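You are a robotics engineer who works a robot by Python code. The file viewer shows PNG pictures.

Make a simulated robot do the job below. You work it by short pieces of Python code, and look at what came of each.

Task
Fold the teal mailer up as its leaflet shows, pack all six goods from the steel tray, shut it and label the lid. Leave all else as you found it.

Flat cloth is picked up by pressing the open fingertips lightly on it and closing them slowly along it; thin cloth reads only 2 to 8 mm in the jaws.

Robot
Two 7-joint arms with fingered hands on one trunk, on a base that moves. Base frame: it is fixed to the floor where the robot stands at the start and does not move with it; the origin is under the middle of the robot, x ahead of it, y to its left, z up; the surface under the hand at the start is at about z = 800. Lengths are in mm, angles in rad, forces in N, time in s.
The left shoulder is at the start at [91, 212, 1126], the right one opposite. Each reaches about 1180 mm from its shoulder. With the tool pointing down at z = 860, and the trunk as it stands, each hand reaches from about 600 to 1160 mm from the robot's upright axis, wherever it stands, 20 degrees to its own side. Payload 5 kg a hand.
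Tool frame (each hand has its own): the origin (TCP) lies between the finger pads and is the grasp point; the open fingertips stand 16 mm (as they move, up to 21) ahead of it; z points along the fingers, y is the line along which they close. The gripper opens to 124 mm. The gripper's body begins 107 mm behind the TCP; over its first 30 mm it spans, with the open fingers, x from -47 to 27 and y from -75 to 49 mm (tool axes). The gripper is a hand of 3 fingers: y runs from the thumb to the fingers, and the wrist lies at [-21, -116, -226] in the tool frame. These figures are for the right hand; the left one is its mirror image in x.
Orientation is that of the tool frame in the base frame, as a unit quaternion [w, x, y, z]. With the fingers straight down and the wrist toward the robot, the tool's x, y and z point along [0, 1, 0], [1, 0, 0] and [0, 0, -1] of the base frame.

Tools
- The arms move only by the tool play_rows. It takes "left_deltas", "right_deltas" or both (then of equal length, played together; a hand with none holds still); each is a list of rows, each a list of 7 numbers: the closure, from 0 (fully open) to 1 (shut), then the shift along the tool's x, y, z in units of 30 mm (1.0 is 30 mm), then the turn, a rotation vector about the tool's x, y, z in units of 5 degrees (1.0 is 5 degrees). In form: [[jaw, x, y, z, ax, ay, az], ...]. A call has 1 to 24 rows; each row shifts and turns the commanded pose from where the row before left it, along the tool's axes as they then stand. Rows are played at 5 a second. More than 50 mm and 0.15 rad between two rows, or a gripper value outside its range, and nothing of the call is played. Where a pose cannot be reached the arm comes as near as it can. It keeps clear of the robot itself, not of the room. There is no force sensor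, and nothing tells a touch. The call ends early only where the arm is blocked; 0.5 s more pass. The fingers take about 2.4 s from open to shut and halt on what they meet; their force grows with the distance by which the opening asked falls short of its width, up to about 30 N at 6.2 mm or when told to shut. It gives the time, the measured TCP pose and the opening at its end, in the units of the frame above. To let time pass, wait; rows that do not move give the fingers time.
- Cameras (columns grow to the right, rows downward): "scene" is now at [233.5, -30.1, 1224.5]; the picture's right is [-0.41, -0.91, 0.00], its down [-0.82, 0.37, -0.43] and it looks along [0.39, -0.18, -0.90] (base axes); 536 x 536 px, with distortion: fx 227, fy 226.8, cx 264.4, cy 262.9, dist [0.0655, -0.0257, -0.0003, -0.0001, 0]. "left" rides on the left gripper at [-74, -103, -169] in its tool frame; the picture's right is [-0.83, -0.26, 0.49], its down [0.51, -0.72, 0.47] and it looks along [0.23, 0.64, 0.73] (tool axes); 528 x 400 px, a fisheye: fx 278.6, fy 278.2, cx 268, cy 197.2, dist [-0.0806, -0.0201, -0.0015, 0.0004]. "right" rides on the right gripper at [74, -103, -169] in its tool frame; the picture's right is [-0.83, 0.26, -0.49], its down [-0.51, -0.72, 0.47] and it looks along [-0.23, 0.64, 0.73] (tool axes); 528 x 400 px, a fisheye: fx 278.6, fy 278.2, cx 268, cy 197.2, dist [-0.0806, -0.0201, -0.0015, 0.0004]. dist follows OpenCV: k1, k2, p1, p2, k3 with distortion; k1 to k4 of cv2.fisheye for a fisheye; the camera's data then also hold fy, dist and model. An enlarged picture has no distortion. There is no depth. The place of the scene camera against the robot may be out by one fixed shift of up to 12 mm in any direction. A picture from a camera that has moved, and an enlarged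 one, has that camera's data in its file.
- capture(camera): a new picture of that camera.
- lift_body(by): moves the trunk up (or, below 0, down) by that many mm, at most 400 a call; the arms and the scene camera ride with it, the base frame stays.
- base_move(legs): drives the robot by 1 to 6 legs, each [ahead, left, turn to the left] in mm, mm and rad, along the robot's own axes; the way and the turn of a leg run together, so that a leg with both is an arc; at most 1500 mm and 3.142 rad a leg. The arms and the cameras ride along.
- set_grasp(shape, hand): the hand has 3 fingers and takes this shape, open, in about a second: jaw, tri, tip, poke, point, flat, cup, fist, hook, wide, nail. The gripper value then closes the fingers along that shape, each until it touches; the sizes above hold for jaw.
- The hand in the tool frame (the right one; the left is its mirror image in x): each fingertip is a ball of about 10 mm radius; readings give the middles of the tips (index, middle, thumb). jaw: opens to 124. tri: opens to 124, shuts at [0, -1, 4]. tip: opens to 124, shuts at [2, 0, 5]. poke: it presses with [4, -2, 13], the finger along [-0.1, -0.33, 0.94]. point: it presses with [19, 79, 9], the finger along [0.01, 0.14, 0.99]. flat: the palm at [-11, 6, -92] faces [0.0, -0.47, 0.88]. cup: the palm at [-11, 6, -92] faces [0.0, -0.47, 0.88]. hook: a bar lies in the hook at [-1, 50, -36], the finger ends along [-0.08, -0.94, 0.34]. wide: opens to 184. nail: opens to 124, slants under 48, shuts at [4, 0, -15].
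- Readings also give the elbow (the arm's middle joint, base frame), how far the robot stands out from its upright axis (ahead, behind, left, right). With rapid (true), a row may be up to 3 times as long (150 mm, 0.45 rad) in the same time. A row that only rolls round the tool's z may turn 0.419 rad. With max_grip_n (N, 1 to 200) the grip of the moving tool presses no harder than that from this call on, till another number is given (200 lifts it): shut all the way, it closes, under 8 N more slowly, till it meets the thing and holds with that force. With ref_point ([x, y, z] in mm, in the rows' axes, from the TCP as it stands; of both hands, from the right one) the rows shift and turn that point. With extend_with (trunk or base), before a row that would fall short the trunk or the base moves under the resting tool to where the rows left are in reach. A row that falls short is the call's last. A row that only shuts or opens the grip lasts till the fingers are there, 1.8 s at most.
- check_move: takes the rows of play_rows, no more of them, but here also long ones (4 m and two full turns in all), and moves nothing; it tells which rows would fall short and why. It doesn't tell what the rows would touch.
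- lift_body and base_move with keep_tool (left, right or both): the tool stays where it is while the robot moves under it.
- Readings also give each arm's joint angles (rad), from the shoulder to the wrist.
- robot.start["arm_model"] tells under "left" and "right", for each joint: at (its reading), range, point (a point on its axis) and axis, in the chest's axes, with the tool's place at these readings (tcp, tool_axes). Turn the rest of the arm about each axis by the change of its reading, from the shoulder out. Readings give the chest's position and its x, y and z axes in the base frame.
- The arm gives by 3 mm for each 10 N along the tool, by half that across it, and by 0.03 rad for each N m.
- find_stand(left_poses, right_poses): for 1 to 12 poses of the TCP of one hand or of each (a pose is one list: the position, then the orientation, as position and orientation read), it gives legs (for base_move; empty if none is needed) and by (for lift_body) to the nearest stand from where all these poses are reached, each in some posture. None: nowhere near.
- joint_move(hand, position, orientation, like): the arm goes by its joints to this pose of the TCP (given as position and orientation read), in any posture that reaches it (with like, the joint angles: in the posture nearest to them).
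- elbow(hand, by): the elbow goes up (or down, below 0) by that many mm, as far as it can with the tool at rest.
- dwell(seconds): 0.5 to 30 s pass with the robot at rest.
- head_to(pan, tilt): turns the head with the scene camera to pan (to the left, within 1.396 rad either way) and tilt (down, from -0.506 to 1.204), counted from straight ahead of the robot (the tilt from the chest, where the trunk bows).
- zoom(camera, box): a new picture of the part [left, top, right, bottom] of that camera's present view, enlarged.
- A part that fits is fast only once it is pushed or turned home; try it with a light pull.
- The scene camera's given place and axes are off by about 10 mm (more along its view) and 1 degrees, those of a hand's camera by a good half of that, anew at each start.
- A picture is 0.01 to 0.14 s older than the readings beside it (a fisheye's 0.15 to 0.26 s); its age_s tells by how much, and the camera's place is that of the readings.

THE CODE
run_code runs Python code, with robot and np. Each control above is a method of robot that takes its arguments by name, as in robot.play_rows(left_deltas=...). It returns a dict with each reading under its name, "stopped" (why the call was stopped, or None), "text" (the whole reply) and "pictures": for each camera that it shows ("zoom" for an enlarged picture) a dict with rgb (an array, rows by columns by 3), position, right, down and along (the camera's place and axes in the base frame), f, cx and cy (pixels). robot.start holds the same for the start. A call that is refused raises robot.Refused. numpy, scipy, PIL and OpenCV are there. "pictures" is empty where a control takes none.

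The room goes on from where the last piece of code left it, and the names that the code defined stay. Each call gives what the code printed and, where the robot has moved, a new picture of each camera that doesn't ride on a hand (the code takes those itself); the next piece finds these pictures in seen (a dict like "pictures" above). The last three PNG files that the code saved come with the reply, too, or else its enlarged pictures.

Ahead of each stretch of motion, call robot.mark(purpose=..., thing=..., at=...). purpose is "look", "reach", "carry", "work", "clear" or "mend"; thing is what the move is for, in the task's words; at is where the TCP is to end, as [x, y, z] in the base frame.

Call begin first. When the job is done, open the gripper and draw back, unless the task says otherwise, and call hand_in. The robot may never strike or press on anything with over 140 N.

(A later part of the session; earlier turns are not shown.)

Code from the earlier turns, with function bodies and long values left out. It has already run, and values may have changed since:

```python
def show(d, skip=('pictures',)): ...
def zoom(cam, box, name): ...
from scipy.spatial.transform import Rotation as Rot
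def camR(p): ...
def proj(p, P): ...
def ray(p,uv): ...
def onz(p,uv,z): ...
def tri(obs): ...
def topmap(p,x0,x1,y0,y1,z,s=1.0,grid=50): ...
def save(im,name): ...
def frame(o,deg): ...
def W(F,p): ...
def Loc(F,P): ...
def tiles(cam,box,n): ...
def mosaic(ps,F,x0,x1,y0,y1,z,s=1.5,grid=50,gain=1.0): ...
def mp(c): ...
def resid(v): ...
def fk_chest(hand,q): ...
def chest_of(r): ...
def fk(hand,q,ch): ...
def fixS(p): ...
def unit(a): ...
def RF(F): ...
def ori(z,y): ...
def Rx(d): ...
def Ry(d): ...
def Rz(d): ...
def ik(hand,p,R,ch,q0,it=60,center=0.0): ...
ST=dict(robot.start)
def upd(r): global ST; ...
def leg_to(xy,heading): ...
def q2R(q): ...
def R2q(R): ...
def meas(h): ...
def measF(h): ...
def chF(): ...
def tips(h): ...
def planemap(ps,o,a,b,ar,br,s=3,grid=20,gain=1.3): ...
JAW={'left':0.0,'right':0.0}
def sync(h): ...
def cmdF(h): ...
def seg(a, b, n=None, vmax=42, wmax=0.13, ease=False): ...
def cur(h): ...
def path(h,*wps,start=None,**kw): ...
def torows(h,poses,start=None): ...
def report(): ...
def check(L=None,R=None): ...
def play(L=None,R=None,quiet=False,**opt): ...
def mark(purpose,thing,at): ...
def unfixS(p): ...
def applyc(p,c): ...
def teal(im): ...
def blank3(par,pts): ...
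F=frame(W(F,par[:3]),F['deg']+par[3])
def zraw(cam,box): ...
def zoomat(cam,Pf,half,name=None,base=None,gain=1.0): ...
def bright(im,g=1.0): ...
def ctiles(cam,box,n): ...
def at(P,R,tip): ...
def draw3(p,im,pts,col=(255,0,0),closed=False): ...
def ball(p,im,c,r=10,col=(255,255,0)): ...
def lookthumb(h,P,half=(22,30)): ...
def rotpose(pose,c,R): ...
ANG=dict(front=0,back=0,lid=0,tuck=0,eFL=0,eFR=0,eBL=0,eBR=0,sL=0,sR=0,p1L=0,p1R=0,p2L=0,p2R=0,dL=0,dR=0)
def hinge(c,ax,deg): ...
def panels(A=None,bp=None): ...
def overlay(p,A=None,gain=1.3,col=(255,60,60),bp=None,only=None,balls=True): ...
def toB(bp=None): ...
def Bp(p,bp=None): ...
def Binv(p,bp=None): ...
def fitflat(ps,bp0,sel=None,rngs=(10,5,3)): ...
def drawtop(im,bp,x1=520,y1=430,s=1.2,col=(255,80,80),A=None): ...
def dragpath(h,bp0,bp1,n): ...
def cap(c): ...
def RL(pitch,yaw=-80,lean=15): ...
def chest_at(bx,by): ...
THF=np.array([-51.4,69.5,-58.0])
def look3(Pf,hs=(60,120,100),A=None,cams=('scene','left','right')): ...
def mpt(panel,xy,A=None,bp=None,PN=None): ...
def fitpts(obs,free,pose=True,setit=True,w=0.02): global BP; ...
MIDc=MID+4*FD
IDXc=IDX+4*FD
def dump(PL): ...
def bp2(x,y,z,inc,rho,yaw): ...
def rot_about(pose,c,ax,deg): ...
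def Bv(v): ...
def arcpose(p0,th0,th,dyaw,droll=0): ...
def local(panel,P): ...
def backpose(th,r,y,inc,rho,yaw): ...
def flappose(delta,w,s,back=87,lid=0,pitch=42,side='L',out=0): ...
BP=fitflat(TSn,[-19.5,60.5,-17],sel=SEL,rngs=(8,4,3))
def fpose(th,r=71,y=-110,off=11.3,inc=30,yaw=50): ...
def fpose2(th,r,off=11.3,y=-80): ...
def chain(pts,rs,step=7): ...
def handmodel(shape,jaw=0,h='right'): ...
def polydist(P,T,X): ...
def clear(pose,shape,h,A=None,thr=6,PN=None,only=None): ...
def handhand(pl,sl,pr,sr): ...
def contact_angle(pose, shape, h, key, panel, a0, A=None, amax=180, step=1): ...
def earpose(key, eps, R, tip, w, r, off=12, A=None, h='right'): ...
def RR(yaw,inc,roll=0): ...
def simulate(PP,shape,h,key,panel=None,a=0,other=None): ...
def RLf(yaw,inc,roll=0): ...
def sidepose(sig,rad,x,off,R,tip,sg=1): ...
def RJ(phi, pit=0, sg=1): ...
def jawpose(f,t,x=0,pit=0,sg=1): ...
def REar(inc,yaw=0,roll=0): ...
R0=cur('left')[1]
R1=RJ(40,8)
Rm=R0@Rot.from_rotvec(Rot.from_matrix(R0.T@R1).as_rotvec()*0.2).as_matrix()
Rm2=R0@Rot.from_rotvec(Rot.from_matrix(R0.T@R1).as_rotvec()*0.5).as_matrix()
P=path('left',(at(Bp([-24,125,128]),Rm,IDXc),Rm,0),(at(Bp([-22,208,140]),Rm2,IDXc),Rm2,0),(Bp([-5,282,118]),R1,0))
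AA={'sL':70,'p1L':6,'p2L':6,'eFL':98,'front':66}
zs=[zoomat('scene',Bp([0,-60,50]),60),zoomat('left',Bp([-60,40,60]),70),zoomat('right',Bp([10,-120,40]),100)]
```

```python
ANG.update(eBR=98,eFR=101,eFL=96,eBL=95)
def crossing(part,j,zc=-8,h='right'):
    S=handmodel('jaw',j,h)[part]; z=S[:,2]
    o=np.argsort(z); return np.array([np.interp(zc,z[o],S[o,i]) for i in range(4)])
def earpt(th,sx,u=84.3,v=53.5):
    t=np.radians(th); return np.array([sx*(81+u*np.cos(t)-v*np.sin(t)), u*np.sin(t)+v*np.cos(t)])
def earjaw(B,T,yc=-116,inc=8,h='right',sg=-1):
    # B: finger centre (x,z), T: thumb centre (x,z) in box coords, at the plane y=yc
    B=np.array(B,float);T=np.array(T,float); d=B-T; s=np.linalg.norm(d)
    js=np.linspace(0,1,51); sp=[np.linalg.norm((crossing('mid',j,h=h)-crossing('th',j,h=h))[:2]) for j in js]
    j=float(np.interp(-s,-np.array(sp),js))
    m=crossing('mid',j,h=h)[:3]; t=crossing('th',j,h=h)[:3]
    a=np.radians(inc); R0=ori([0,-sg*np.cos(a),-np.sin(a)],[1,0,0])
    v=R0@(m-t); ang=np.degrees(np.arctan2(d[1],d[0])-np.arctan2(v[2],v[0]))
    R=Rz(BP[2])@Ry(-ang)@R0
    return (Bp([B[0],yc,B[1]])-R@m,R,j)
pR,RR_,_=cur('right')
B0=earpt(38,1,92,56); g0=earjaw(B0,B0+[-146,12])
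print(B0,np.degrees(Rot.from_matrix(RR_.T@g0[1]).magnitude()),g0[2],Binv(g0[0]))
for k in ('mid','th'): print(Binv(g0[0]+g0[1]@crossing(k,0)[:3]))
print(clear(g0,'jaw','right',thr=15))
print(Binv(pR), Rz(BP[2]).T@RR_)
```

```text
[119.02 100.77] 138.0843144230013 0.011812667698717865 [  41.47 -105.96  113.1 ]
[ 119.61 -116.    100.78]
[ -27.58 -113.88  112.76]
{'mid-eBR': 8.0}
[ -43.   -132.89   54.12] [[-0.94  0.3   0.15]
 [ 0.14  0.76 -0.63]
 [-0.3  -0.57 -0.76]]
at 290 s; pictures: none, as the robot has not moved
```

```python
def slerp(Ra,Rb,t): return Ra@Rot.from_rotvec(Rot.from_matrix(Ra.T@Rb).as_rotvec()*t).as_matrix()
Rl=slerp(RR_,g0[1],0.2)
Q1=path('right',(pR+[0,0,25],RR_,0,1),(Bp([-25,-140,175]),Rl,0))
Q2=path('right',(Bp([25,-125,160]),slerp(RR_,g0[1],0.8),0),(g0[0]+[0,0,14],g0[1],0),(g0[0],g0[1],0,1),start=Q1[-1])
for p in Q1: print(Binv(p[0]).round(0),clear(p,'flat','right',thr=12))
print(clear(Q1[-1],'jaw','right',thr=20))
for p in Q2: print(Binv(p[0]).round(0),clear(p,'jaw','right',thr=14))
check(R=Q1+Q2)
q=np.array(ST['right_joint angles']); ch=chF()
for p in Q1+Q2:
    q,e,m,P=ik('right',p[0],p[1],ch,q); 
print(q.round(2),e,m,P[3],P[5])
```

```text
[ -43. -133.   79.] {}
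[ -38. -135.  103.] {}
[ -34. -136.  127.] {}
[ -29. -138.  151.] {}
[ -25. -140.  175.] {}
{}
[ -21. -139.  174.] {}
[ -17. -138.  173.] {}
[ -13. -136.  171.] {}
[  -8. -135.  170.] {}
[  -4. -134.  169.] {}
[   0. -133.  168.] {}
[   4. -131.  166.] {}
[   8. -130.  165.] {}
[  13. -129.  164.] {}
[  17. -128.  163.] {}
[  21. -126.  161.] {}
[  25. -125.  160.] {}
[  29. -120.  152.] {}
[  33. -115.  144.] {}
[  37. -111.  135.] {}
[  41. -106.  127.] {}
[  41. -106.  113.] {'mid-eBR': 8.3}
every row is in reach
right fingertips at the last pose, as now bent (base frame): [[672.0, -204.0, 938.0], [684.0, -208.0, 907.0], [617.0, -202.0, 976.0]]
[ 0.43  0.33 -0.13  1.65  1.53 -0.65  0.31] 0.0017738613769054004 0.7329151949046901 [-560.68 -319.49   82.45] [-122.59 -265.22  120.94]
at 290 s; pictures: scene
```

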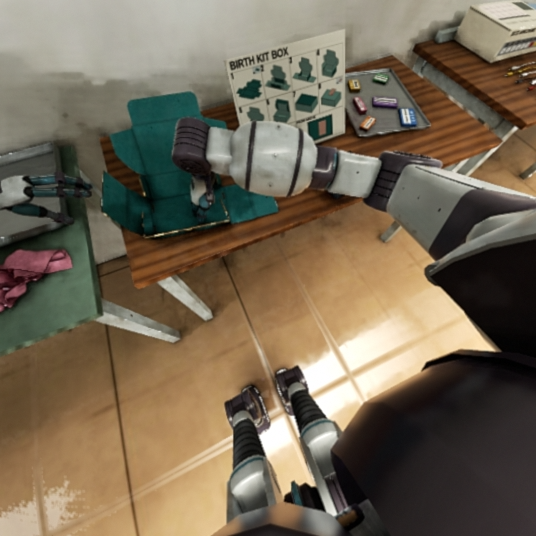

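```python
mark('reach','right ears, to hold front and back walls upright',g0[0])
play(R=Q1,quiet=True)
upd(robot.set_grasp(shape='jaw',hand='right')); JAW['right']=0
play(R=Q2)
zs=look3(Bp([40,-100,70]),(70,130,130))
```

```text
TEXT: ["right joints allow a turn about the tool's z of: [2.793, -3.142]"]
TEXT: ["right joints allow a turn about the tool's z of: [2.967, -2.967]"]
t 296.2
left at [ 50.57 328.12 117.35] off [ 1.26 -0.48 -0.65] rot off [0.02 0.04 0.14] w 121.0 q [ 1.02  0.58 -0.37  0.94  2.02 -1.7  -1.7 ] elb [-356.  506.  245.]
   tips [[32.1, 272.4, 160.8], [55.8, 269.8, 161.7], [59.8, 381.1, 69.7]]
right at [ 29.34 -62.86 113.35] off [-0.55 -1.21  0.24] rot off [-0.03  0.12  0.01] w 118.4 q [ 0.43  0.34 -0.13  1.65  1.53 -0.65  0.31] elb [-561. -323.   83.]
   tips [[100.4, -69.2, 122.2], [100.9, -73.2, 98.0], [-41.6, -48.7, 112.6]]
at 296 s; pictures: scene, a.png, b.png, c.png
```

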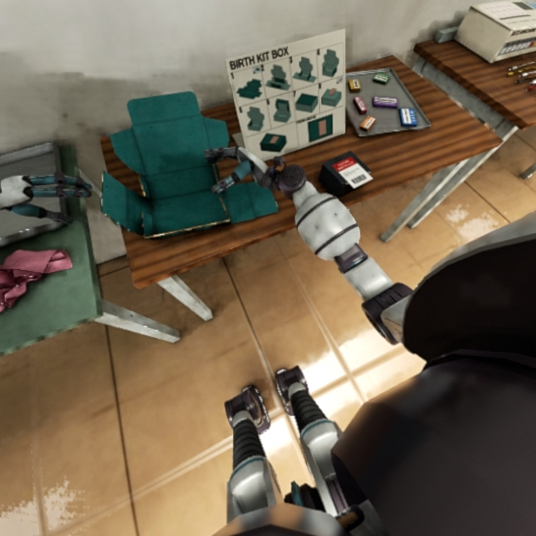

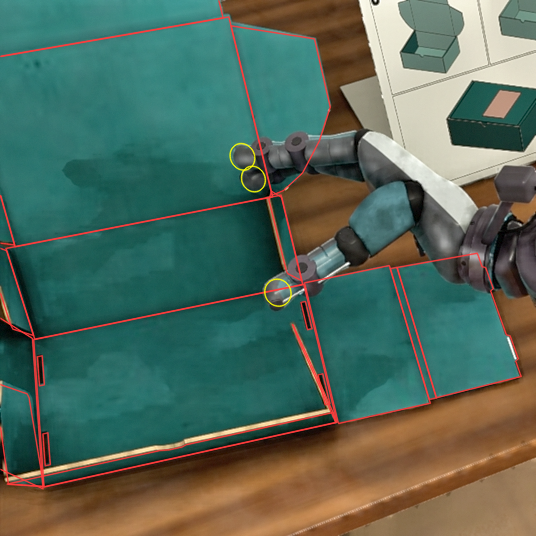

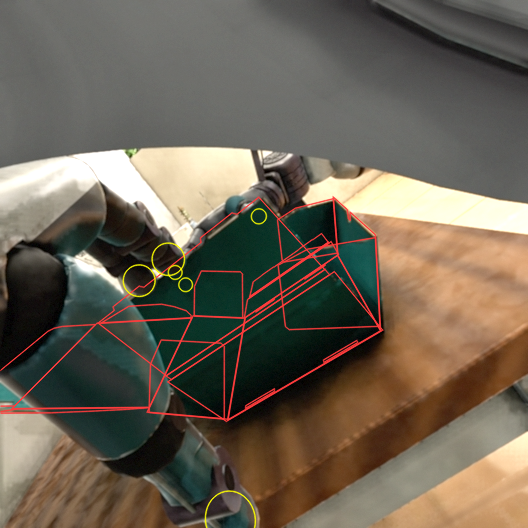

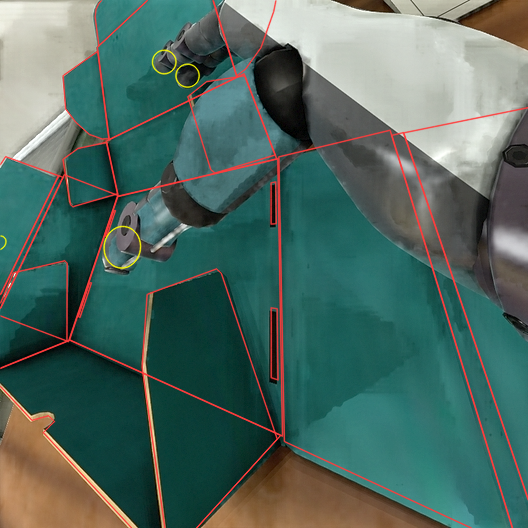

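```python
def earstep(thb,T,u=83.5,v=54,yc=-116):
    B=earpt(thb,1,u,v)
    if np.isscalar(T):
        dz=T-B[1]; T=np.array([B[0]-np.sqrt(146.5**2-dz**2),T])
    return earjaw(B,T,yc)
Q=[earstep(39,110),earstep(45,110),earstep(51,109),earstep(57,108),earstep(63,106)]
for p,th in zip(Q,(39,45,51,57,63)): print(round(p[2],2),Binv(p[0]).round(0),clear(p,'jaw','right',{'back':th},thr=10))
mark('work','pull back wall upright by its ear',Q[-1][0])
play(R=Q)
zs=look3(Bp([20,-60,70]),(70,130,150),A={'back':64})
```

```text
0.01 [  35. -106.  109.] {'mid-eBR': -0.2, 'th-eFR': 9.7}
0.01 [  24. -106.  110.] {'mid-eBR': -0.2, 'th-eFR': 6.0}
0.01 [  14. -106.  110.] {'mid-eBR': -0.1, 'th-eFR': 5.6}
0.01 [   3. -106.  110.] {'mid-eBR': -0.1, 'th-eFR': 5.5}
0.01 [  -7. -106.  109.] {'mid-eBR': -0.0, 'th-eFR': 4.6}
TEXT: ["right joints allow a turn about the tool's z of: [2.793, -2.967]"]
t 297.7
left at [ 50.22 328.23 117.45] off [ 0.91 -0.37 -0.55] rot off [0.02 0.04 0.14] w 121.0 q [ 1.02  0.58 -0.37  0.94  2.02 -1.7  -1.7 ] elb [-361.  507.  242.]
   tips [[31.7, 272.5, 160.9], [55.4, 269.9, 161.8], [59.5, 381.2, 69.8]]
right at [-17.87 -55.07 110.05] off [ 0.14 -1.59  1.41] rot off [-0.12  0.31 -0.16] w 117.4 q [ 0.33  0.34 -0.12  1.76  1.53 -0.62  0.28] elb [-608. -324.   76.]
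   tips [[52.9, -61.5, 121.0], [52.8, -64.5, 97.5], [-87.8, -40.9, 106.3]]
at 298 s; pictures: scene, a.png, b.png, c.png
```

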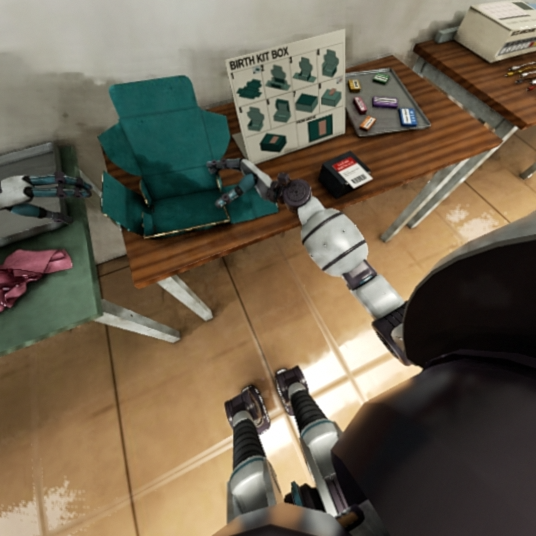

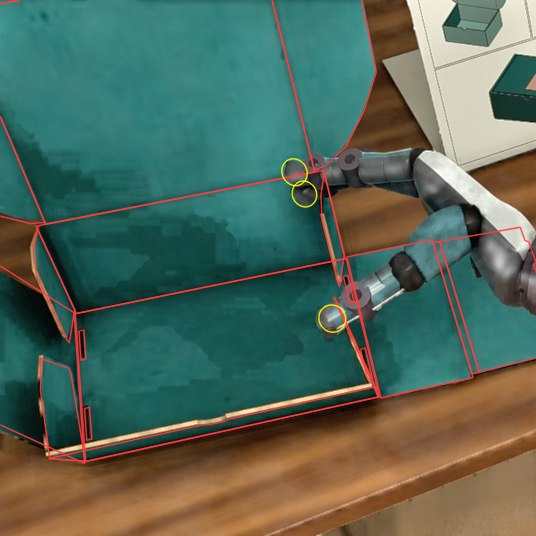

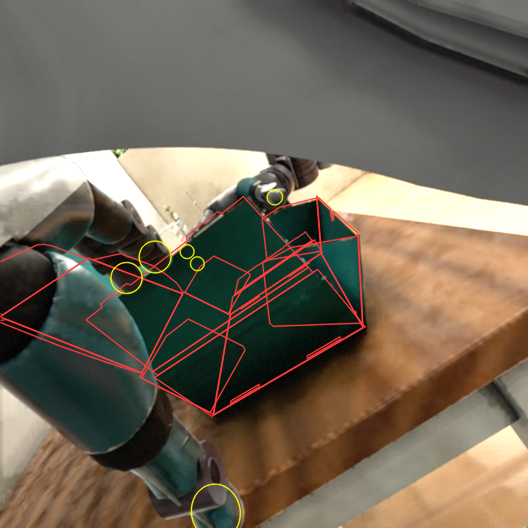

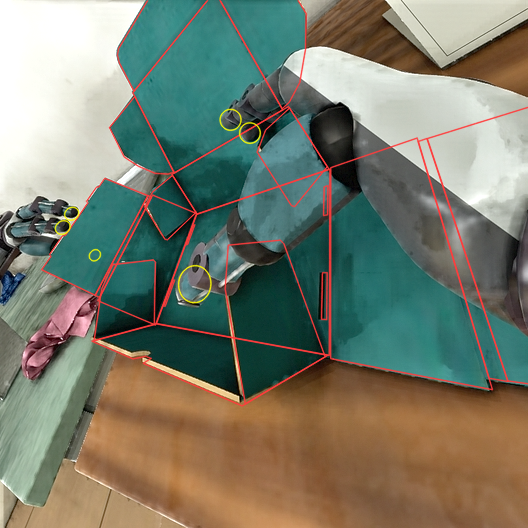

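```python
ANG['back']=64
def both(tb,tf,yc=-115.5,db=0,df=0): return earjaw(earpt(tb,1,83.5,54)+[0,db],earpt(tf,-1,85,54.5)+[0,df],yc)
S=[(65,61),(66.5,64),(68,67),(69.5,70),(71,73),(73,76),(75,79)]
Q=[both(*s) for s in S]
for p,s in zip(Q,S): print(round(p[2],2),Binv(p[0]).round(0),clear(p,'jaw','right',{'back':s[0],'front':s[1]},thr=10))
mark('work','pull front and back walls upright by their ears',Q[-1][0])
play(R=Q)
print([Binv(t).round(1) for t in tips('right')])
zs=look3(Bp([10,-60,70]),(70,130,150),A={'back':75,'front':79})
```

```text
0.06 [  -9. -105.  106.] {'mid-eBR': 0.3, 'th-eFR': -0.4}
0.14 [  -7. -105.  105.] {'mid-eBR': 0.4, 'th-eFR': -0.3}
0.22 [  -6. -105.  104.] {'mid-eBR': 0.5, 'th-eFR': -0.4}
0.3 [  -5. -105.  104.] {'mid-eBR': 0.3, 'th-eFR': -0.4}
0.38 [  -4. -105.  103.] {'mid-eBR': 0.1, 'th-eFR': -0.4}
0.47 [  -4. -105.  101.] {'mid-eBR': -0.1, 'th-eFR': -0.5}
0.56 [  -3. -105.  100.] {'mid-eBR': -0.2, 'th-eFR': -0.5}
TEXT: ["right joints allow a turn about the tool's z of: [2.967, -2.967]"]
t 299.6
left at [ 50.07 328.39 117.25] off [ 0.76 -0.21 -0.75] rot off [0.02 0.04 0.14] w 121.0 q [ 1.02  0.58 -0.37  0.94  2.02 -1.7  -1.7 ] elb [-361.  507.  242.]
   tips [[31.6, 272.6, 160.7], [55.3, 270.1, 161.6], [59.3, 381.3, 69.6]]
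right at [-15.74 -53.82 100.65] off [-1.75 -0.13  1.11] rot off [-0.1   0.06 -0.32] w 59.8 q [ 0.33  0.28 -0.08  1.7   1.66 -0.64  0.02] elb [-607. -295.   67.]
   tips [[20.3, -53.5, 113.5], [24.8, -57.4, 91.7], [-55.4, -42.6, 94.0]]
[array([ 30.7, -99.6, 113.5]), array([  35.7, -102.6,   91.7]), array([ -45.8, -101.5,   94. ])]
at 300 s; pictures: scene, a.png, b.png, c.png
```

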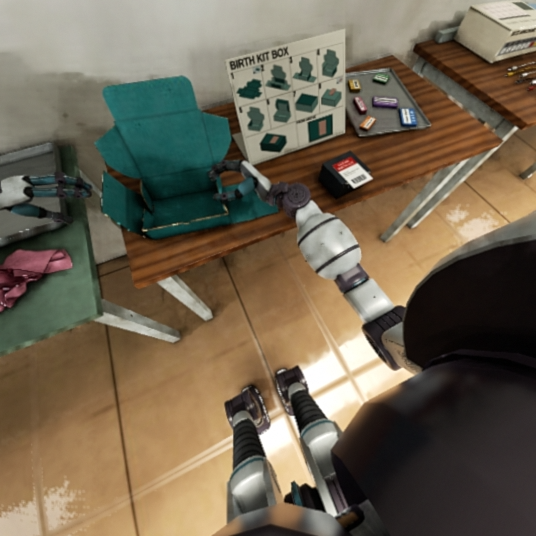

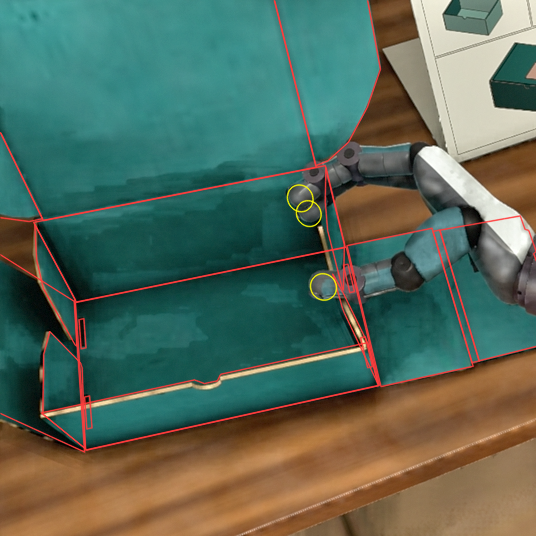

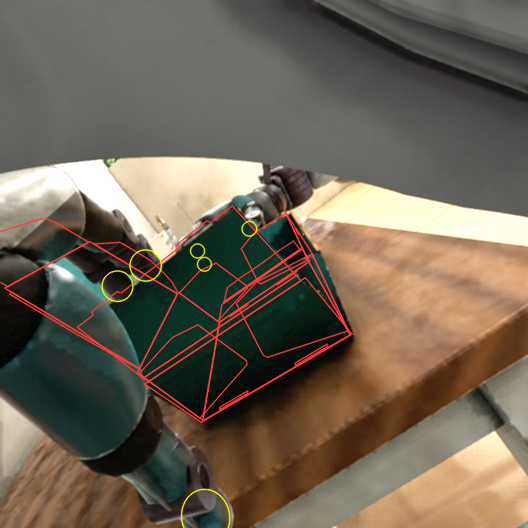

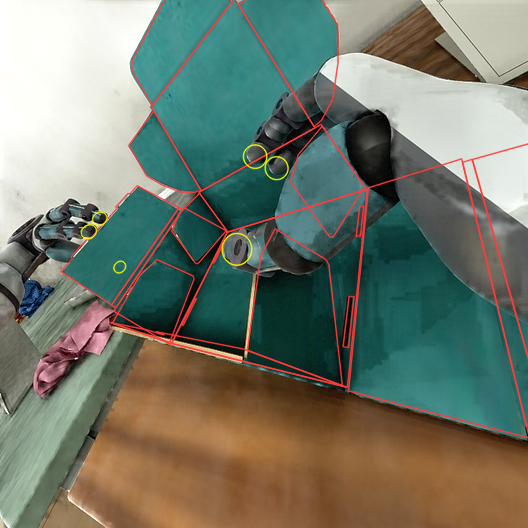

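```python
ANG.update(back=75,front=78)
X0=-8; PIT=10
def lj(f,phi,j,x=X0,pit=PIT,sg=1):
    s=145-127*j; t=np.array(f,float)+s*np.array([np.cos(np.radians(phi)),-np.sin(np.radians(phi))])
    return jawpose(f,t,x,pit,sg)
A1=path('left',lj((205,126),44,0.3)+(4,),lj((170,130),44,0.45)+(2,),lj((148,133),42,0.5)+(2,),lj((129,134),40,0.5)+(2,))
for p in A1:
    s=contact_angle(p,'jaw','left','sL','inL',66)
    print(round(p[2],2),Binv(p[0]).round(0),s,clear(p,'jaw','left',{'sL':s},thr=14))
print(clear(A1[-1],'jaw','left',{'sL':90,'p1L':5,'p2L':5,'back':88,'front':88,'lid':-2},thr=25))
check(A1)
```

```text
0.08 [ -6. 274. 112.] 66 {'idx-inL': 13.3}
0.15 [ -7. 265. 106.] 66 {'idx-inL': 11.8, 'mid-inL': 13.0}
0.23 [ -8. 257. 100.] 66 {'idx-inL': 10.9, 'mid-inL': 9.9}
0.3 [ -9. 248.  94.] 66 {'idx-inL': 9.9, 'mid-inL': 6.3}
0.38 [ -9. 227.  99.] 71 {'idx-inL': 5.0, 'mid-inL': 2.4}
0.45 [ -9. 206. 104.] 77 {'idx-inL': 1.8, 'mid-inL': 0.5}
0.48 [ -9. 195. 108.] 66 {'idx-inL': 5.6, 'mid-inL': 12.1}
0.5 [ -9. 183. 111.] 66 {}
0.5 [ -9. 174. 112.] 66 {}
0.5 [ -9. 165. 113.] 66 {'th-inL': 13.7}
{'idx-inL': -2.6, 'mid-inL': 0.6}
every row is in reach
left fingertips at the last pose, as now bent (base frame): [[619.0, 90.0, 958.0], [642.0, 81.0, 960.0], [676.0, 187.0, 867.0]]
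at 300 s; pictures: scene
```

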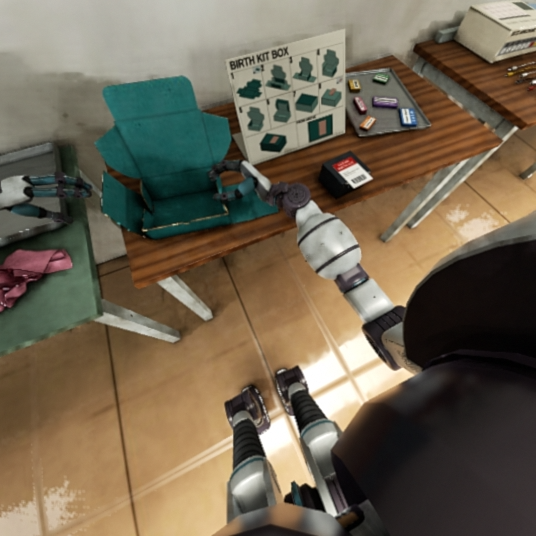

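```python
A1=path('left',lj((211,124),44,0.3)+(4,),lj((170,129),44,0.45)+(2,),lj((148,132),42,0.5)+(1,),lj((130,133),40,0.5)+(2,))
mark('work','stand left side wall up',A1[-1][0])
play(A1)
print([Binv(t).round(1) for t in tips('left')])
zs=look3(Bp([0,110,90]),(70,130,100),A={'sL':90,'p1L':5,'p2L':5})
```

```text
TEXT: ["left joints allow a turn about the tool's z of: [1.571, -4.189]"]
t 302.6
left at [ 25.18 214.22 112.15] off [-0.41 -0.39  0.06] rot off [-0.16 -0.21 -0.17] w 61.6 q [ 0.88  0.53 -0.37  1.23  1.98 -1.49 -1.59] elb [-394.  487.  195.]
   tips [[12.2, 180.7, 133.1], [36.5, 180.2, 137.2], [30.6, 243.0, 81.9]]
right at [-15.74 -53.82 100.85] off [-1.75 -0.13  1.31] rot off [ 0.12 -0.14 -0.07] w 54.0 q [ 0.33  0.28 -0.08  1.71  1.66 -0.64  0.02] elb [-607. -295.   67.]
   tips [[20.3, -53.4, 113.9], [21.7, -58.6, 90.7], [-52.2, -43.7, 93.5]]
[array([-16.7, 129.9, 133.1]), array([  7.3, 133.5, 137.2]), array([ -9. , 194.5,  81.9])]
at 303 s; pictures: scene, a.png, b.png, c.png
```

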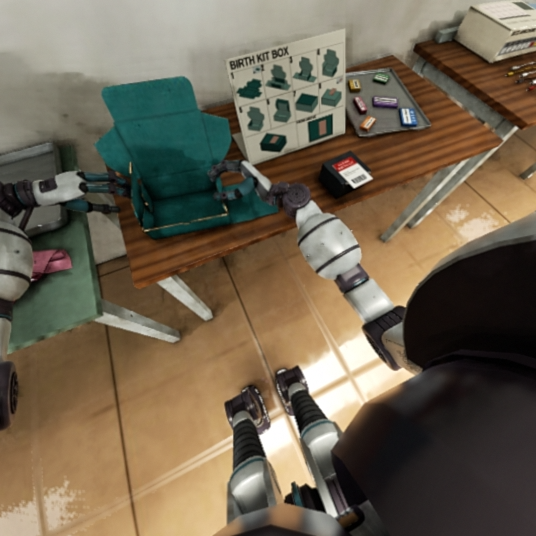

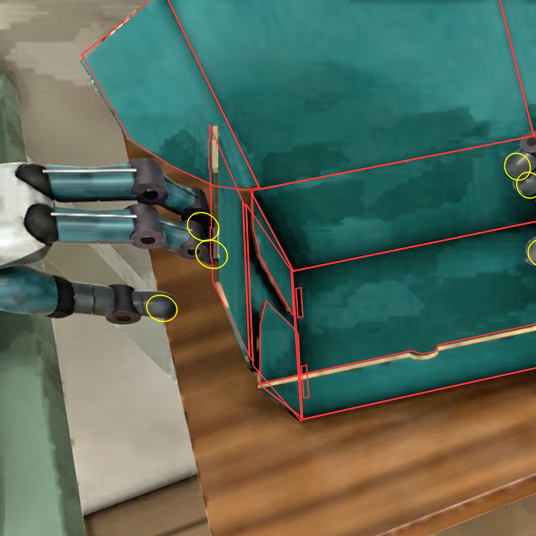

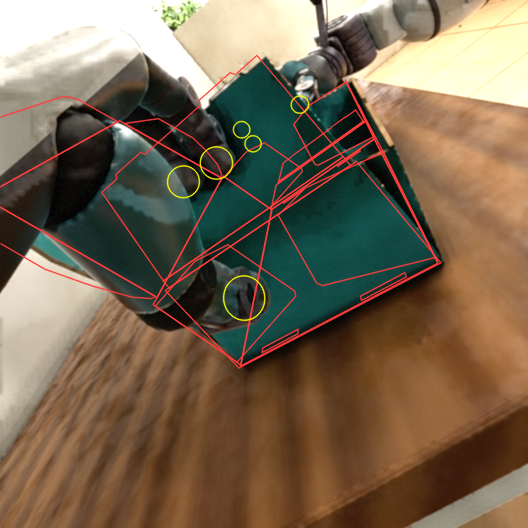

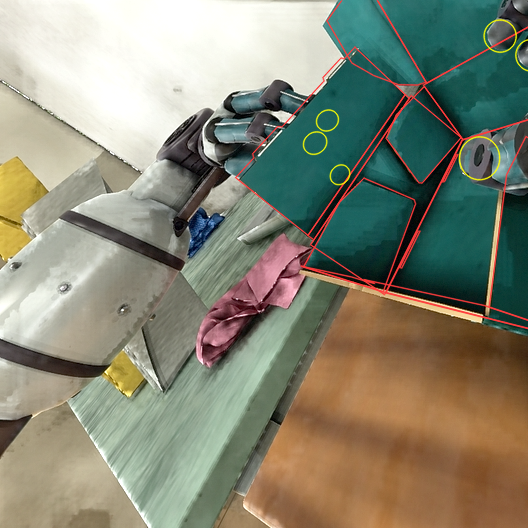

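```python
ANG.update(sL=90,p1L=5,p2L=5)
S=[(77.5,81),(80,83.3),(83,85.6),(86,88)]
Q=[both(*s) for s in S]
print([round(p[2],2) for p in Q])
mark('work','pull front and back walls upright by their ears',Q[-1][0])
play(R=Q+[Q[-1]])
print([Binv(t).round(1) for t in tips('right')])
zs=look3(Bp([0,20,70]),(70,130,150),A={'back':86,'front':88,'lid':-3})
```

```text
[0.64, 0.73, 0.82, 0.92]
TEXT: ["right joints allow a turn about the tool's z of: [2.967, -2.793]"]
t 304.1
left at [ 25.45 214.72 112.25] off [-0.14  0.11  0.16] rot off [-0.18 -0.17 -0.07] w 61.5 q [ 0.89  0.53 -0.37  1.23  1.98 -1.49 -1.59] elb [-394.  487.  195.]
   tips [[12.9, 182.5, 134.2], [36.8, 180.7, 137.3], [30.8, 243.5, 82.0]]
right at [-16.92 -54.06  91.75] off [-0.04 -0.86  0.23] rot off [-0.13  0.14 -0.21] w 11.7 q [ 0.32  0.24 -0.04  1.67  1.73 -0.68 -0.15] elb [-610. -278.   61.]
   tips [[-10.1, -50.9, 100.4], [-1.3, -55.7, 80.0], [-23.6, -51.5, 90.6]]
[array([   0.3, -102. ,  100.4]), array([   9.7, -105.3,   80. ]), array([ -13. , -104.9,   90.6])]
at 305 s; pictures: scene, a.png, b.png, c.png
```

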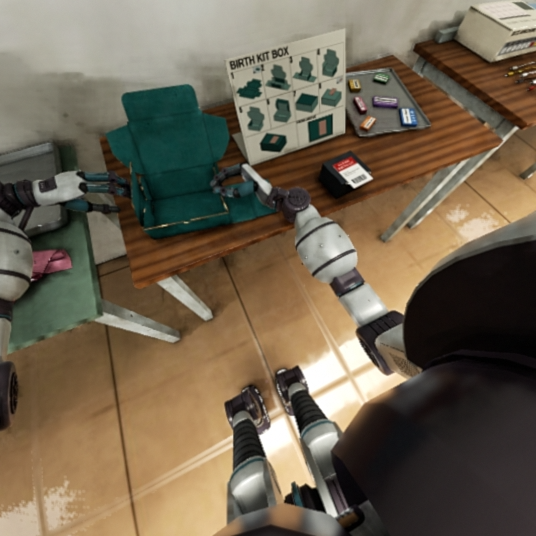

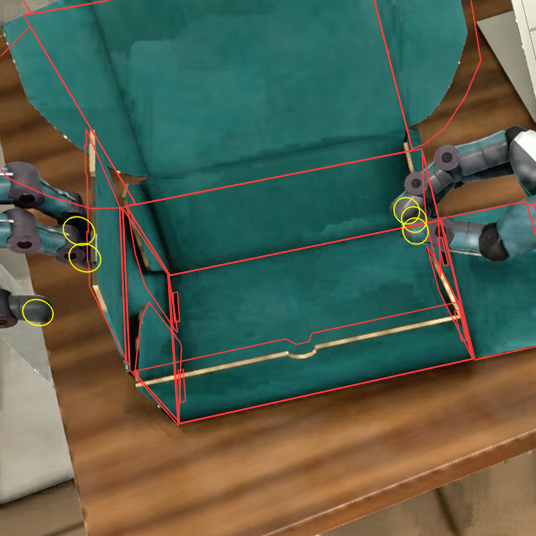

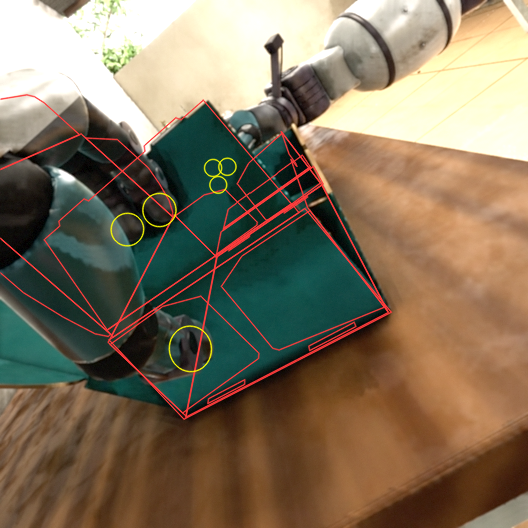

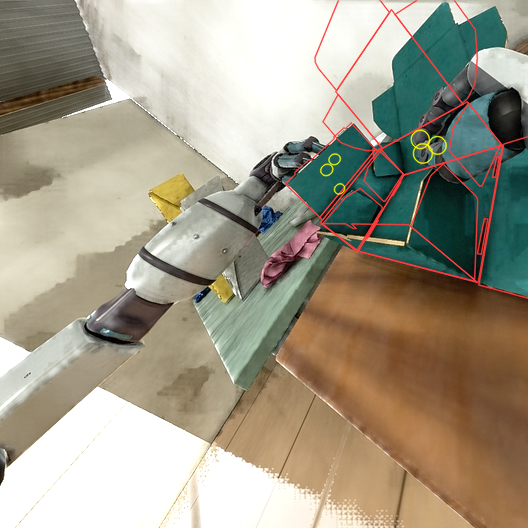

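```python
ANG.update(back=45,front=82,lid=-6)
zs=[zoomat('scene',Bp([30,-125,85]),30),zoomat('scene',Bp([20,0,60]),60),zoomat('right',Bp([10,-115,85]),70)]
save(overlay(zs[0],gain=1.7),'a.png'); save(overlay(zs[1],gain=1.5),'b.png'); save(overlay(zs[2],gain=1.7),'c.png')
pm,Rm_=measF('right')[:2]
for t in tips('right'): print((Rm_.T@(t-pm)).round(1))
print(ST['right_width'])
```

```text
[7.5 8.1 3.3]
[-14.8  12.4   3.2]
[ 0.8 -7.1  1.3]
11.7
at 305 s; pictures: a.png, b.png, c.png
```

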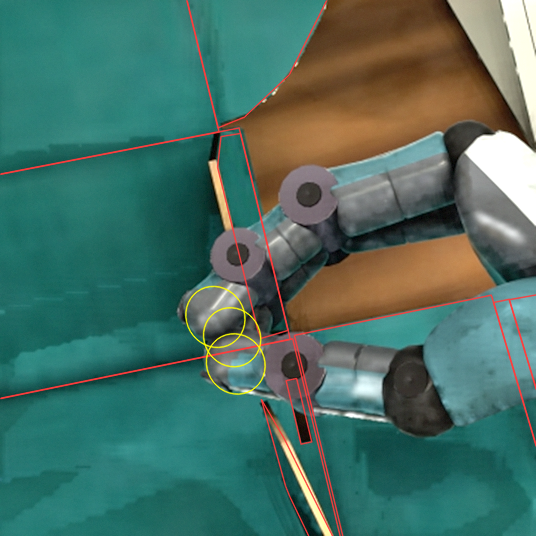

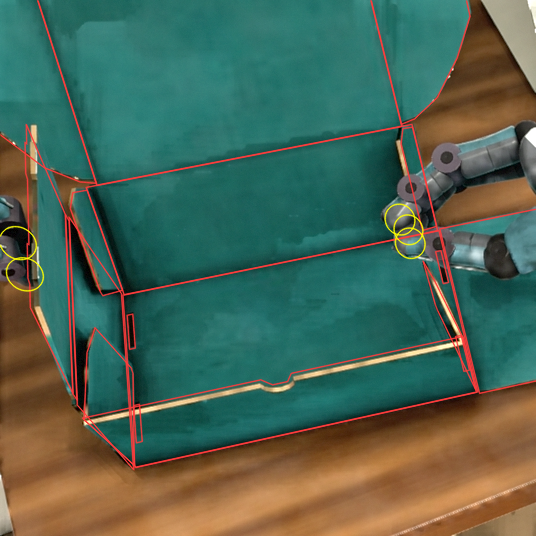

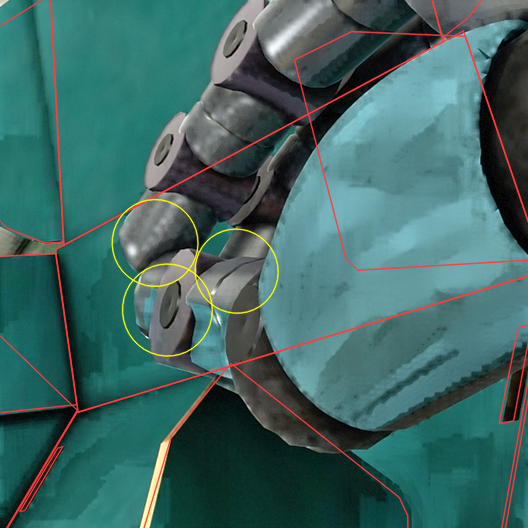

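```python
a,_,c=zs
for n,u,v in (('idx DIP',(238,254),(163,149)),('idx PIP',(309,194),(236,38)),('th IP',(294,364),(170,303)),('idx tip',(213,315),(150,228))):
    X=tri([(a,u),(c,v)]); X=X[0] if isinstance(X,tuple) else X
    Xf=Loc(F,X); print(n,Binv(Xf).round(1),(Rm_.T@(Xf-pm)).round(1))
print(handmodel('jaw',0.92)['idx'][::4].round(0),handmodel('jaw',0.92)['th'][::4].round(0))
```

```text
idx DIP [  10.5 -115.   115.8] [ 18.   21.7 -11.2]
idx PIP [  21.3 -143.3  125.3] [ 20.5  34.6 -40.2]
th IP [ -26.8 -124.8   99.6] [  9.9 -18.3 -20.1]
idx tip [   0.9 -102.   102.5] [9.4 9.2 3. ]
[[  8.  14.   7.   9.]
 [  9.  34. -14.  10.]
 [ 10.  44. -35.  11.]
 [ 11.  45. -64.  12.]] [[  0. -14.   7.  10.]
 [  0. -28. -14.  12.]
 [  0. -35. -42.  13.]
 [  0. -36. -63.  14.]
 [  0. -35. -93.  16.]]
at 305 s; pictures: none, as the robot has not moved
```

```python
z1=zoomat('scene',Loc(F,np.array(ST['left_position']))+[0,20,20],36); save(overlay(z1,gain=1.7,only=['none']),'a.png')
z2=zoomat('right',Loc(F,np.array(ST['left_position']))+[0,0,30],40); save(overlay(z2,gain=1.7,only=['none']),'b.png')
pl,Rl_=measF('left')[:2]
for t in tips('left'): print((Rl_.T@(t-pl)).round(1))
```

```text
[-7.6 40.1  3.8]
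[16.6 40.3  4.2]
[ -0.4 -41.9   4.2]
at 305 s; pictures: a.png, b.png
```

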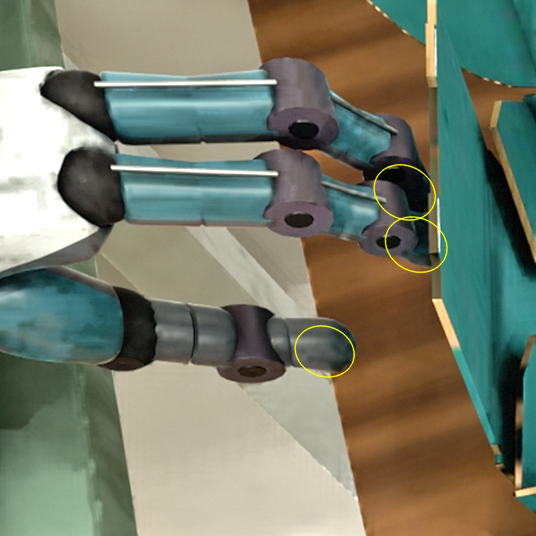

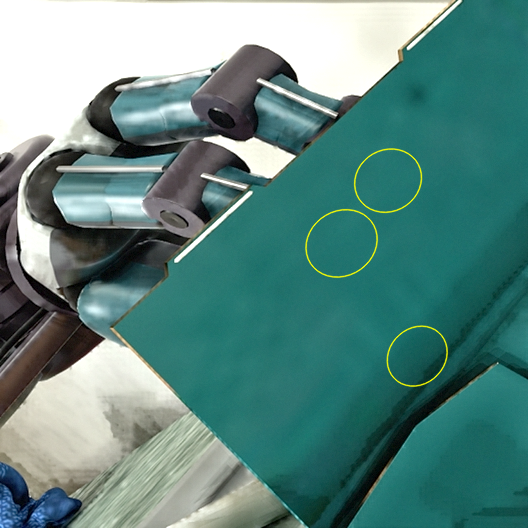

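```python
def ontoolx(p,uv,pose,x):
    o=pose[1].T@(Loc(F,p['position'])-pose[0]); d=pose[1].T@(RF(F).T@ray(p,uv)); return o+d*(x-o[0])/d[0]
for n,u,v in (('idx PIP',(298,219),(172,220)),('mid PIP',(303,129),(221,116))):
    X,r=tri([(z1,u),(z2,v)]); print(n,(Rl_.T@(Loc(F,X)-pl)).round(1),r)
for n,u,x in (('idx PIP',(298,219),-20),('idx DIP',(388,242),-18),('mid PIP',(303,129),4),('mid DIP',(398,170),6),('th IP',(252,371),-10),('idx MCP',(95,185),-11),('mid MCP',(85,105),13),('th MP',(130,330),0)):
    print(n,ontoolx(z1,u,(pl,Rl_),x).round(1))
```

```text
idx PIP [-20.1  51.8 -42.3] [0.56 0.56]
mid PIP [  8.1  67.  -41.7] [0.07 0.07]
idx PIP [-20.   52.5 -42.6]
idx DIP [-18.   49.3 -11.6]
mid PIP [  4.   71.2 -43.9]
mid DIP [ 6.  61.8 -8.7]
th IP [-10.  -50.1 -20.1]
idx MCP [-11.   36.1 -95.5]
mid MCP [ 13.   46.2 -98. ]
th MP [  0.  -50.7 -58.7]
at 305 s; pictures: none, as the robot has not moved
```

```python
upd(robot.dwell(seconds=0.5))
pm,Rm_=measF('right')[:2]
for t in tips('right'): print((Rm_.T@(t-pm)).round(1))
print(ST['right_width'],JAW, ST['right_shape'])
print(ST['text'])
```

```text
[ 9.3 13.9  5. ]
[-15.   14.1   4.9]
[  0.3 -15.2   4.2]
9.4 {'left': 0.5, 'right': 0.9245454292246595} jaw
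clock: 305.1
left_position: [654.2, 139.7, 914.0]
left_orientation: [0.351, 0.918, -0.184, 0.004]
left_width: 61.9
left_shape: jaw
left_fingertips: [[-8.2, 40.6, 4.6], [16.6, 40.3, 4.2], [-0.4, -41.9, 4.2]]
left_joint angles: [0.885, 0.525, -0.37, 1.229, 1.981, -1.492, -1.592]
left_elbow: [326.4, 519.3, 996.8]
right_position: [536.1, -106.2, 894.2]
right_orientation: [-0.267, 0.595, 0.463, 0.6]
right_width: 9.4
right_shape: jaw
right_fingertips: [[9.3, 13.9, 5.0], [-15.0, 14.1, 4.9], [0.3, -15.2, 4.2]]
right_joint angles: [0.319, 0.237, -0.045, 1.674, 1.73, -0.677, -0.147]
right_elbow: [-96.0, -153.8, 866.9]
trunk travel left (down, up): [-515.0, 49.0]
robot x, y, heading: [-86.1, 182.5, -0.285]
stands out: [787.0, 260.0, 529.0, 396.0]
chest position: [-64.8, 173.7, 1335.8]
chest axes: [[0.9157, -0.2714, -0.2963], [0.2841, 0.9588, 0.0], [0.2841, -0.0842, 0.9551]]
head pan, tilt: [-0.426, 1.127]
at 305 s; pictures: scene
```

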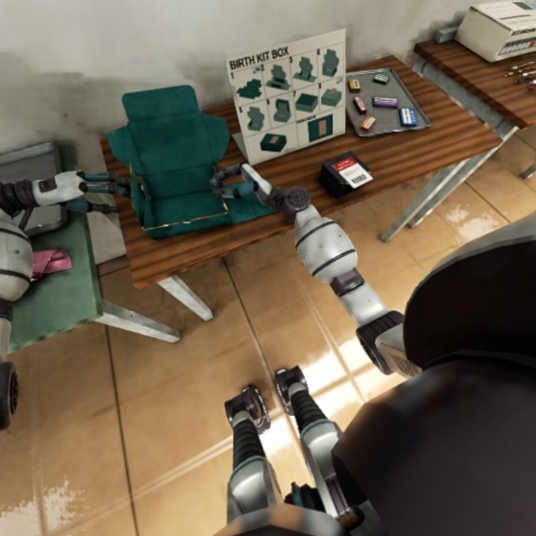

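```python
_hm_old=handmodel
JS={'idx':[[(9,72,5),(10,68,-14),(10,61,-43),(11,38,-95)],[(8,40.5,5),(9,49,-11.6),(10,52,-42),(11,38,-95)],[(8,10,5),(9,23,-10),(10,35.5,-40),(11,38,-95)]],
    'mid':[[(-16,71,5),(-15,82,-12),(-15,80,-46),(-13,46,-98)],[(-16,40.5,5),(-15,58,-7),(-15,67,-42),(-13,46,-98)],[(-16,10,5),(-15,30,-5),(-15,48,-37),(-13,46,-98)]],
    'th':[[(0,-73,3),(0,-69,-21),(0,-58,-58),(0,-35,-108)],[(0,-42,4),(0,-50,-20),(0,-50,-59),(0,-35,-108)],[(0,-11,4),(0,-21.5,-19),(0,-35,-55),(0,-35,-108)]]}
def handmodel(shape,jaw=0,h='right'):
    M=_hm_old(shape,jaw,'right')
    if shape=='jaw':
        for k,rad in (('idx',[10,9.7,11,12]),('mid',[10,9.7,11,12]),('th',[10,10,13,17])):
            a,b,c=[np.array(x,float) for x in JS[k]]; j=jaw
            M[k]=chain(list(a*2*(j-.5)*(j-1)-b*4*j*(j-1)+c*2*j*(j-.5)),rad)
        M['palm']=np.vstack([chain([(10,34,-96),(8,-50,-140)],[14,20],10),chain([(-16,42,-97),(-20,-50,-140)],[14,20],10)])
    if h=='left':
        for k in M: M[k]=M[k]*[-1,1,1,1]
    return M
crossing.__defaults__=(-17,'right')
for j in (0,.25,.5,.75,1): print(j,crossing('mid',j).round(1),crossing('th',j).round(1))
ANG.update(front=81)
def vb(th): return float(np.interp(th,[45,60,87],[53.5,51,44.5]))
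def vf(th): return float(np.interp(th,[64,87],[49.5,45]))
def back_only(th,T,du=0): return earstep(th,T,84.2+du,vb(th)+du*0.3,-116)
def both(tb,tf,db=0,df=0): return earjaw(earpt(tb,1,84.2,vb(tb))+[0,db],earpt(tf,-1,84.5,vf(tf))+[0,df],-116)
c0=cur('right'); g1=back_only(45,112,8)
Q=path('right',(c0[0]+[0,0,22],c0[1],0.84,1),(g1[0]+Bv([-12,0,18]),g1[1],0.0,8),(g1[0],g1[1],0.0,2))
for p in Q: print(round(p[2],2),Binv(p[0]).round(0),clear(p,'jaw','right',{'front':64},thr=8))
check(R=Q)
```

```text
0 [-15.   81.7 -17.    9.9] [  0.  -69.7 -17.   10. ]
0.25 [-15.   71.3 -17.   10. ] [  0.  -60.2 -17.   10. ]
0.5 [-15.   60.6 -17.   10.1] [  0. -49. -17.  10.]
0.75 [-15.   49.1 -17.   10.1] [  0.  -35.8 -17.   10. ]
1 [-15.   36.8 -17.   10.2] [  0.  -20.6 -17.   10. ]
0.84 [  -6. -105.  114.] {}
0.73 [  -3. -104.  116.] {}
0.63 [  -1. -103.  118.] {}
0.52 [   2. -102.  120.] {}
0.42 [   5. -101.  122.] {}
0.31 [   7. -100.  125.] {}
0.21 [ 10. -99. 127.] {}
0.1 [ 13. -98. 129.] {}
0.0 [ 15. -97. 131.] {}
0.0 [ 21. -97. 122.] {}
0.0 [ 27. -97. 113.] {}
every row is in reach
right fingertips at the last pose, as now bent (base frame): [[584.0, -114.0, 925.0], [584.0, -117.0, 901.0], [558.0, -103.0, 915.0]]
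at 305 s; pictures: scene
```

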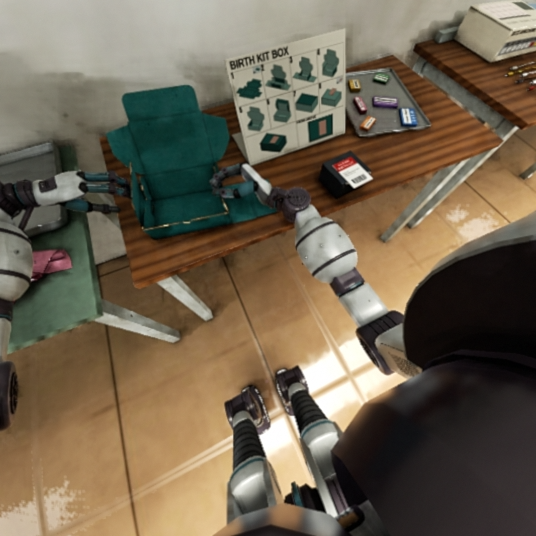

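```python
Q=path('right',(c0[0]+[0,0,22],c0[1],0.84,1),(g1[0]+Bv([-8,0,18]),g1[1],0.0,10),(g1[0],g1[1],0.0,3))
L=path('left',lj((144,133),40,0.5)+(1,))
mark('mend','right ears, to hold front and back walls upright',Q[-1][0])
play(L,Q)
print([Binv(t).round(1) for t in tips('right')])
ANG.update(front=65,sL=88,p1L=1,p2L=1)
zs=look3(Bp([20,-20,70]),(65,130,150))
```

```text
TEXT: ["left joints allow a turn about the tool's z of: [1.571, -4.189]", "right joints allow a turn about the tool's z of: [2.793, -2.967]"]
t 308.3
left at [ 29.97 228.04 111.85] off [ 2.03 -0.37 -0.24] rot off [-0.06 -0.2  -0.17] w 61.6 q [ 0.89  0.53 -0.36  1.2   1.99 -1.51 -1.61] elb [-392.  489.  198.]
   tips [[17.2, 195.3, 132.7], [41.3, 193.9, 136.9], [35.4, 256.9, 81.7]]
right at [ 17.72 -50.65 112.75] off [ 0.15 -0.11 -0.37] rot off [-0.14 -0.06  0.08] w 113.8 q [ 0.41  0.33 -0.14  1.68  1.54 -0.63  0.27] elb [-569. -315.   78.]
   tips [[83.5, -55.7, 123.2], [84.0, -59.0, 99.8], [-48.4, -36.8, 108.8]]
[array([ 93.4, -91.1, 123.2]), array([ 94.4, -94.3,  99.8]), array([-39.9, -94.6, 108.8])]
at 308 s; pictures: scene, a.png, b.png, c.png
```

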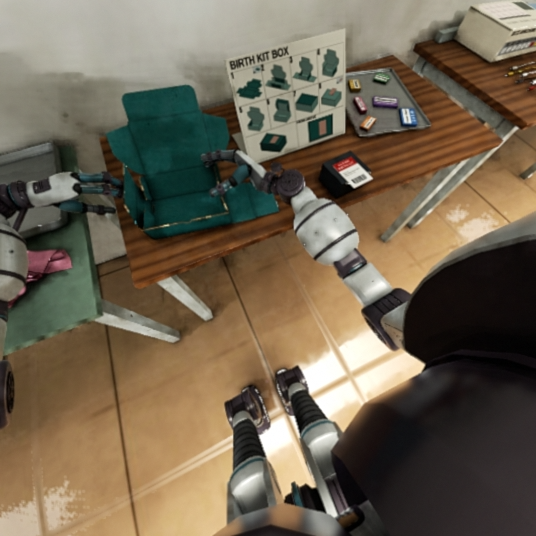

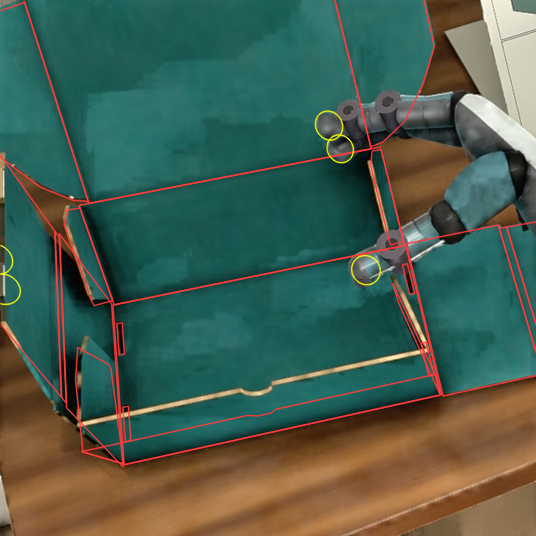

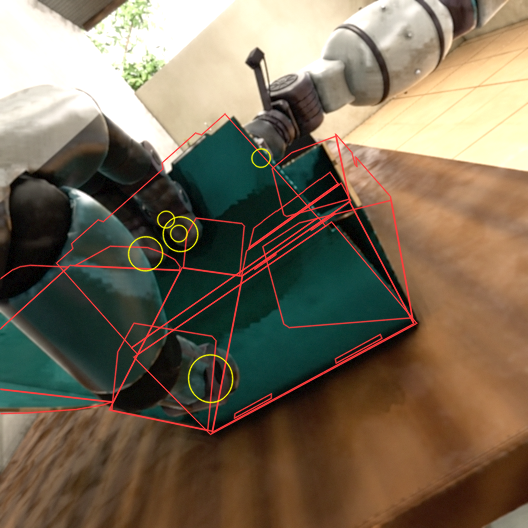

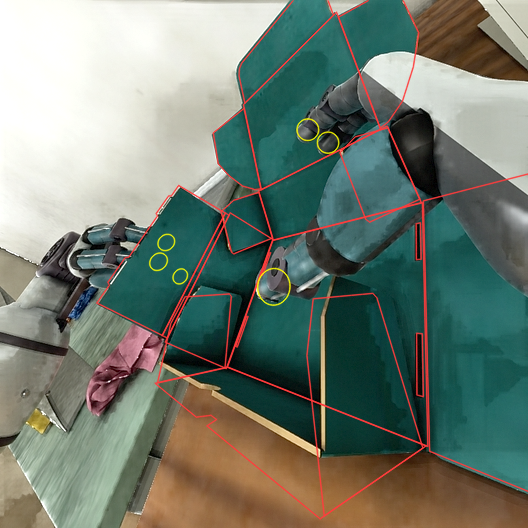

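```python
a,b,c=zs
ANG.update(front=78)
fitpts([(a,'front',(-162.3,125),(79,425)),(a,'front',(-162.3,-125),(427,350)),(c,'front',(-162.3,-125),(322,453)),(c,'front',(-162.3,125),(163,365)),(c,'eFR',(-156,-176.5),(324,312)),(c,'eFR',(-144.5,-202),(333,279)),
 (a,'eBR',(156,-176.5),(374,163)),(a,'base',(-81,126),(122,464)),(a,'base',(-81,-126),(441,395)),(c,'base',(-81,-126),(427,447)),(c,'base',(81,-126),(422,202)),(a,'base',(81,126),(113,303))],['front','eFR'],w=0.05)
def vf(th): return float(np.interp(th,[78,88],[47.5,45.5]))
def bt(tb,T): return earjaw(earpt(tb,1,84.2,vb(tb)),T,-116)
Q=[back_only(46,111),back_only(51,109),back_only(57,106),back_only(63,103),bt(66,(-70,100)),bt(68.5,(-64,98)),bt(71,(-58,96)),both(73.5,78),both(76,79.5)]
Q+= [Q[-1]]*2
L=[cur('left')]*8+path('left',lj((131,133),40,0.5)+(3,))
for p,s in zip(Q,(46,51,57,63,66,68.5,71,73.5,76)): print(round(p[2],2),Binv(p[0]).round(0),clear(p,'jaw','right',{'back':s},thr=10))
```

```text
pose [ 6.57 49.66 -9.72] {'front': 78.0, 'eFR': 100.5} res [2.  1.4 1.3 5.7 2.9 2.3 9.  1.2 0.3 0.3 0.3 1.4]
0.07 [ 22. -97. 109.] {'mid-eBR': -0.3}
0.07 [ 14. -97. 109.] {'mid-eBR': -0.4}
0.07 [  4. -97. 107.] {'mid-eBR': -0.5}
0.07 [ -5. -97. 105.] {'mid-eBR': -0.6}
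0.16 [ -6. -97. 103.] {'mid-eBR': -0.7, 'th-eFR': 9.6}
0.28 [ -5. -97. 102.] {'mid-eBR': -0.5, 'th-eFR': 6.7}
0.39 [ -4. -97. 100.] {'mid-eBR': -0.4, 'th-eFR': 3.9}
0.49 [ -3. -97.  98.] {'mid-eBR': -0.4, 'th-eFR': -0.4}
0.55 [ -4. -97.  96.] {'mid-eBR': -0.5, 'th-eFR': -1.5}
at 308 s; pictures: none, as the robot has not moved
```

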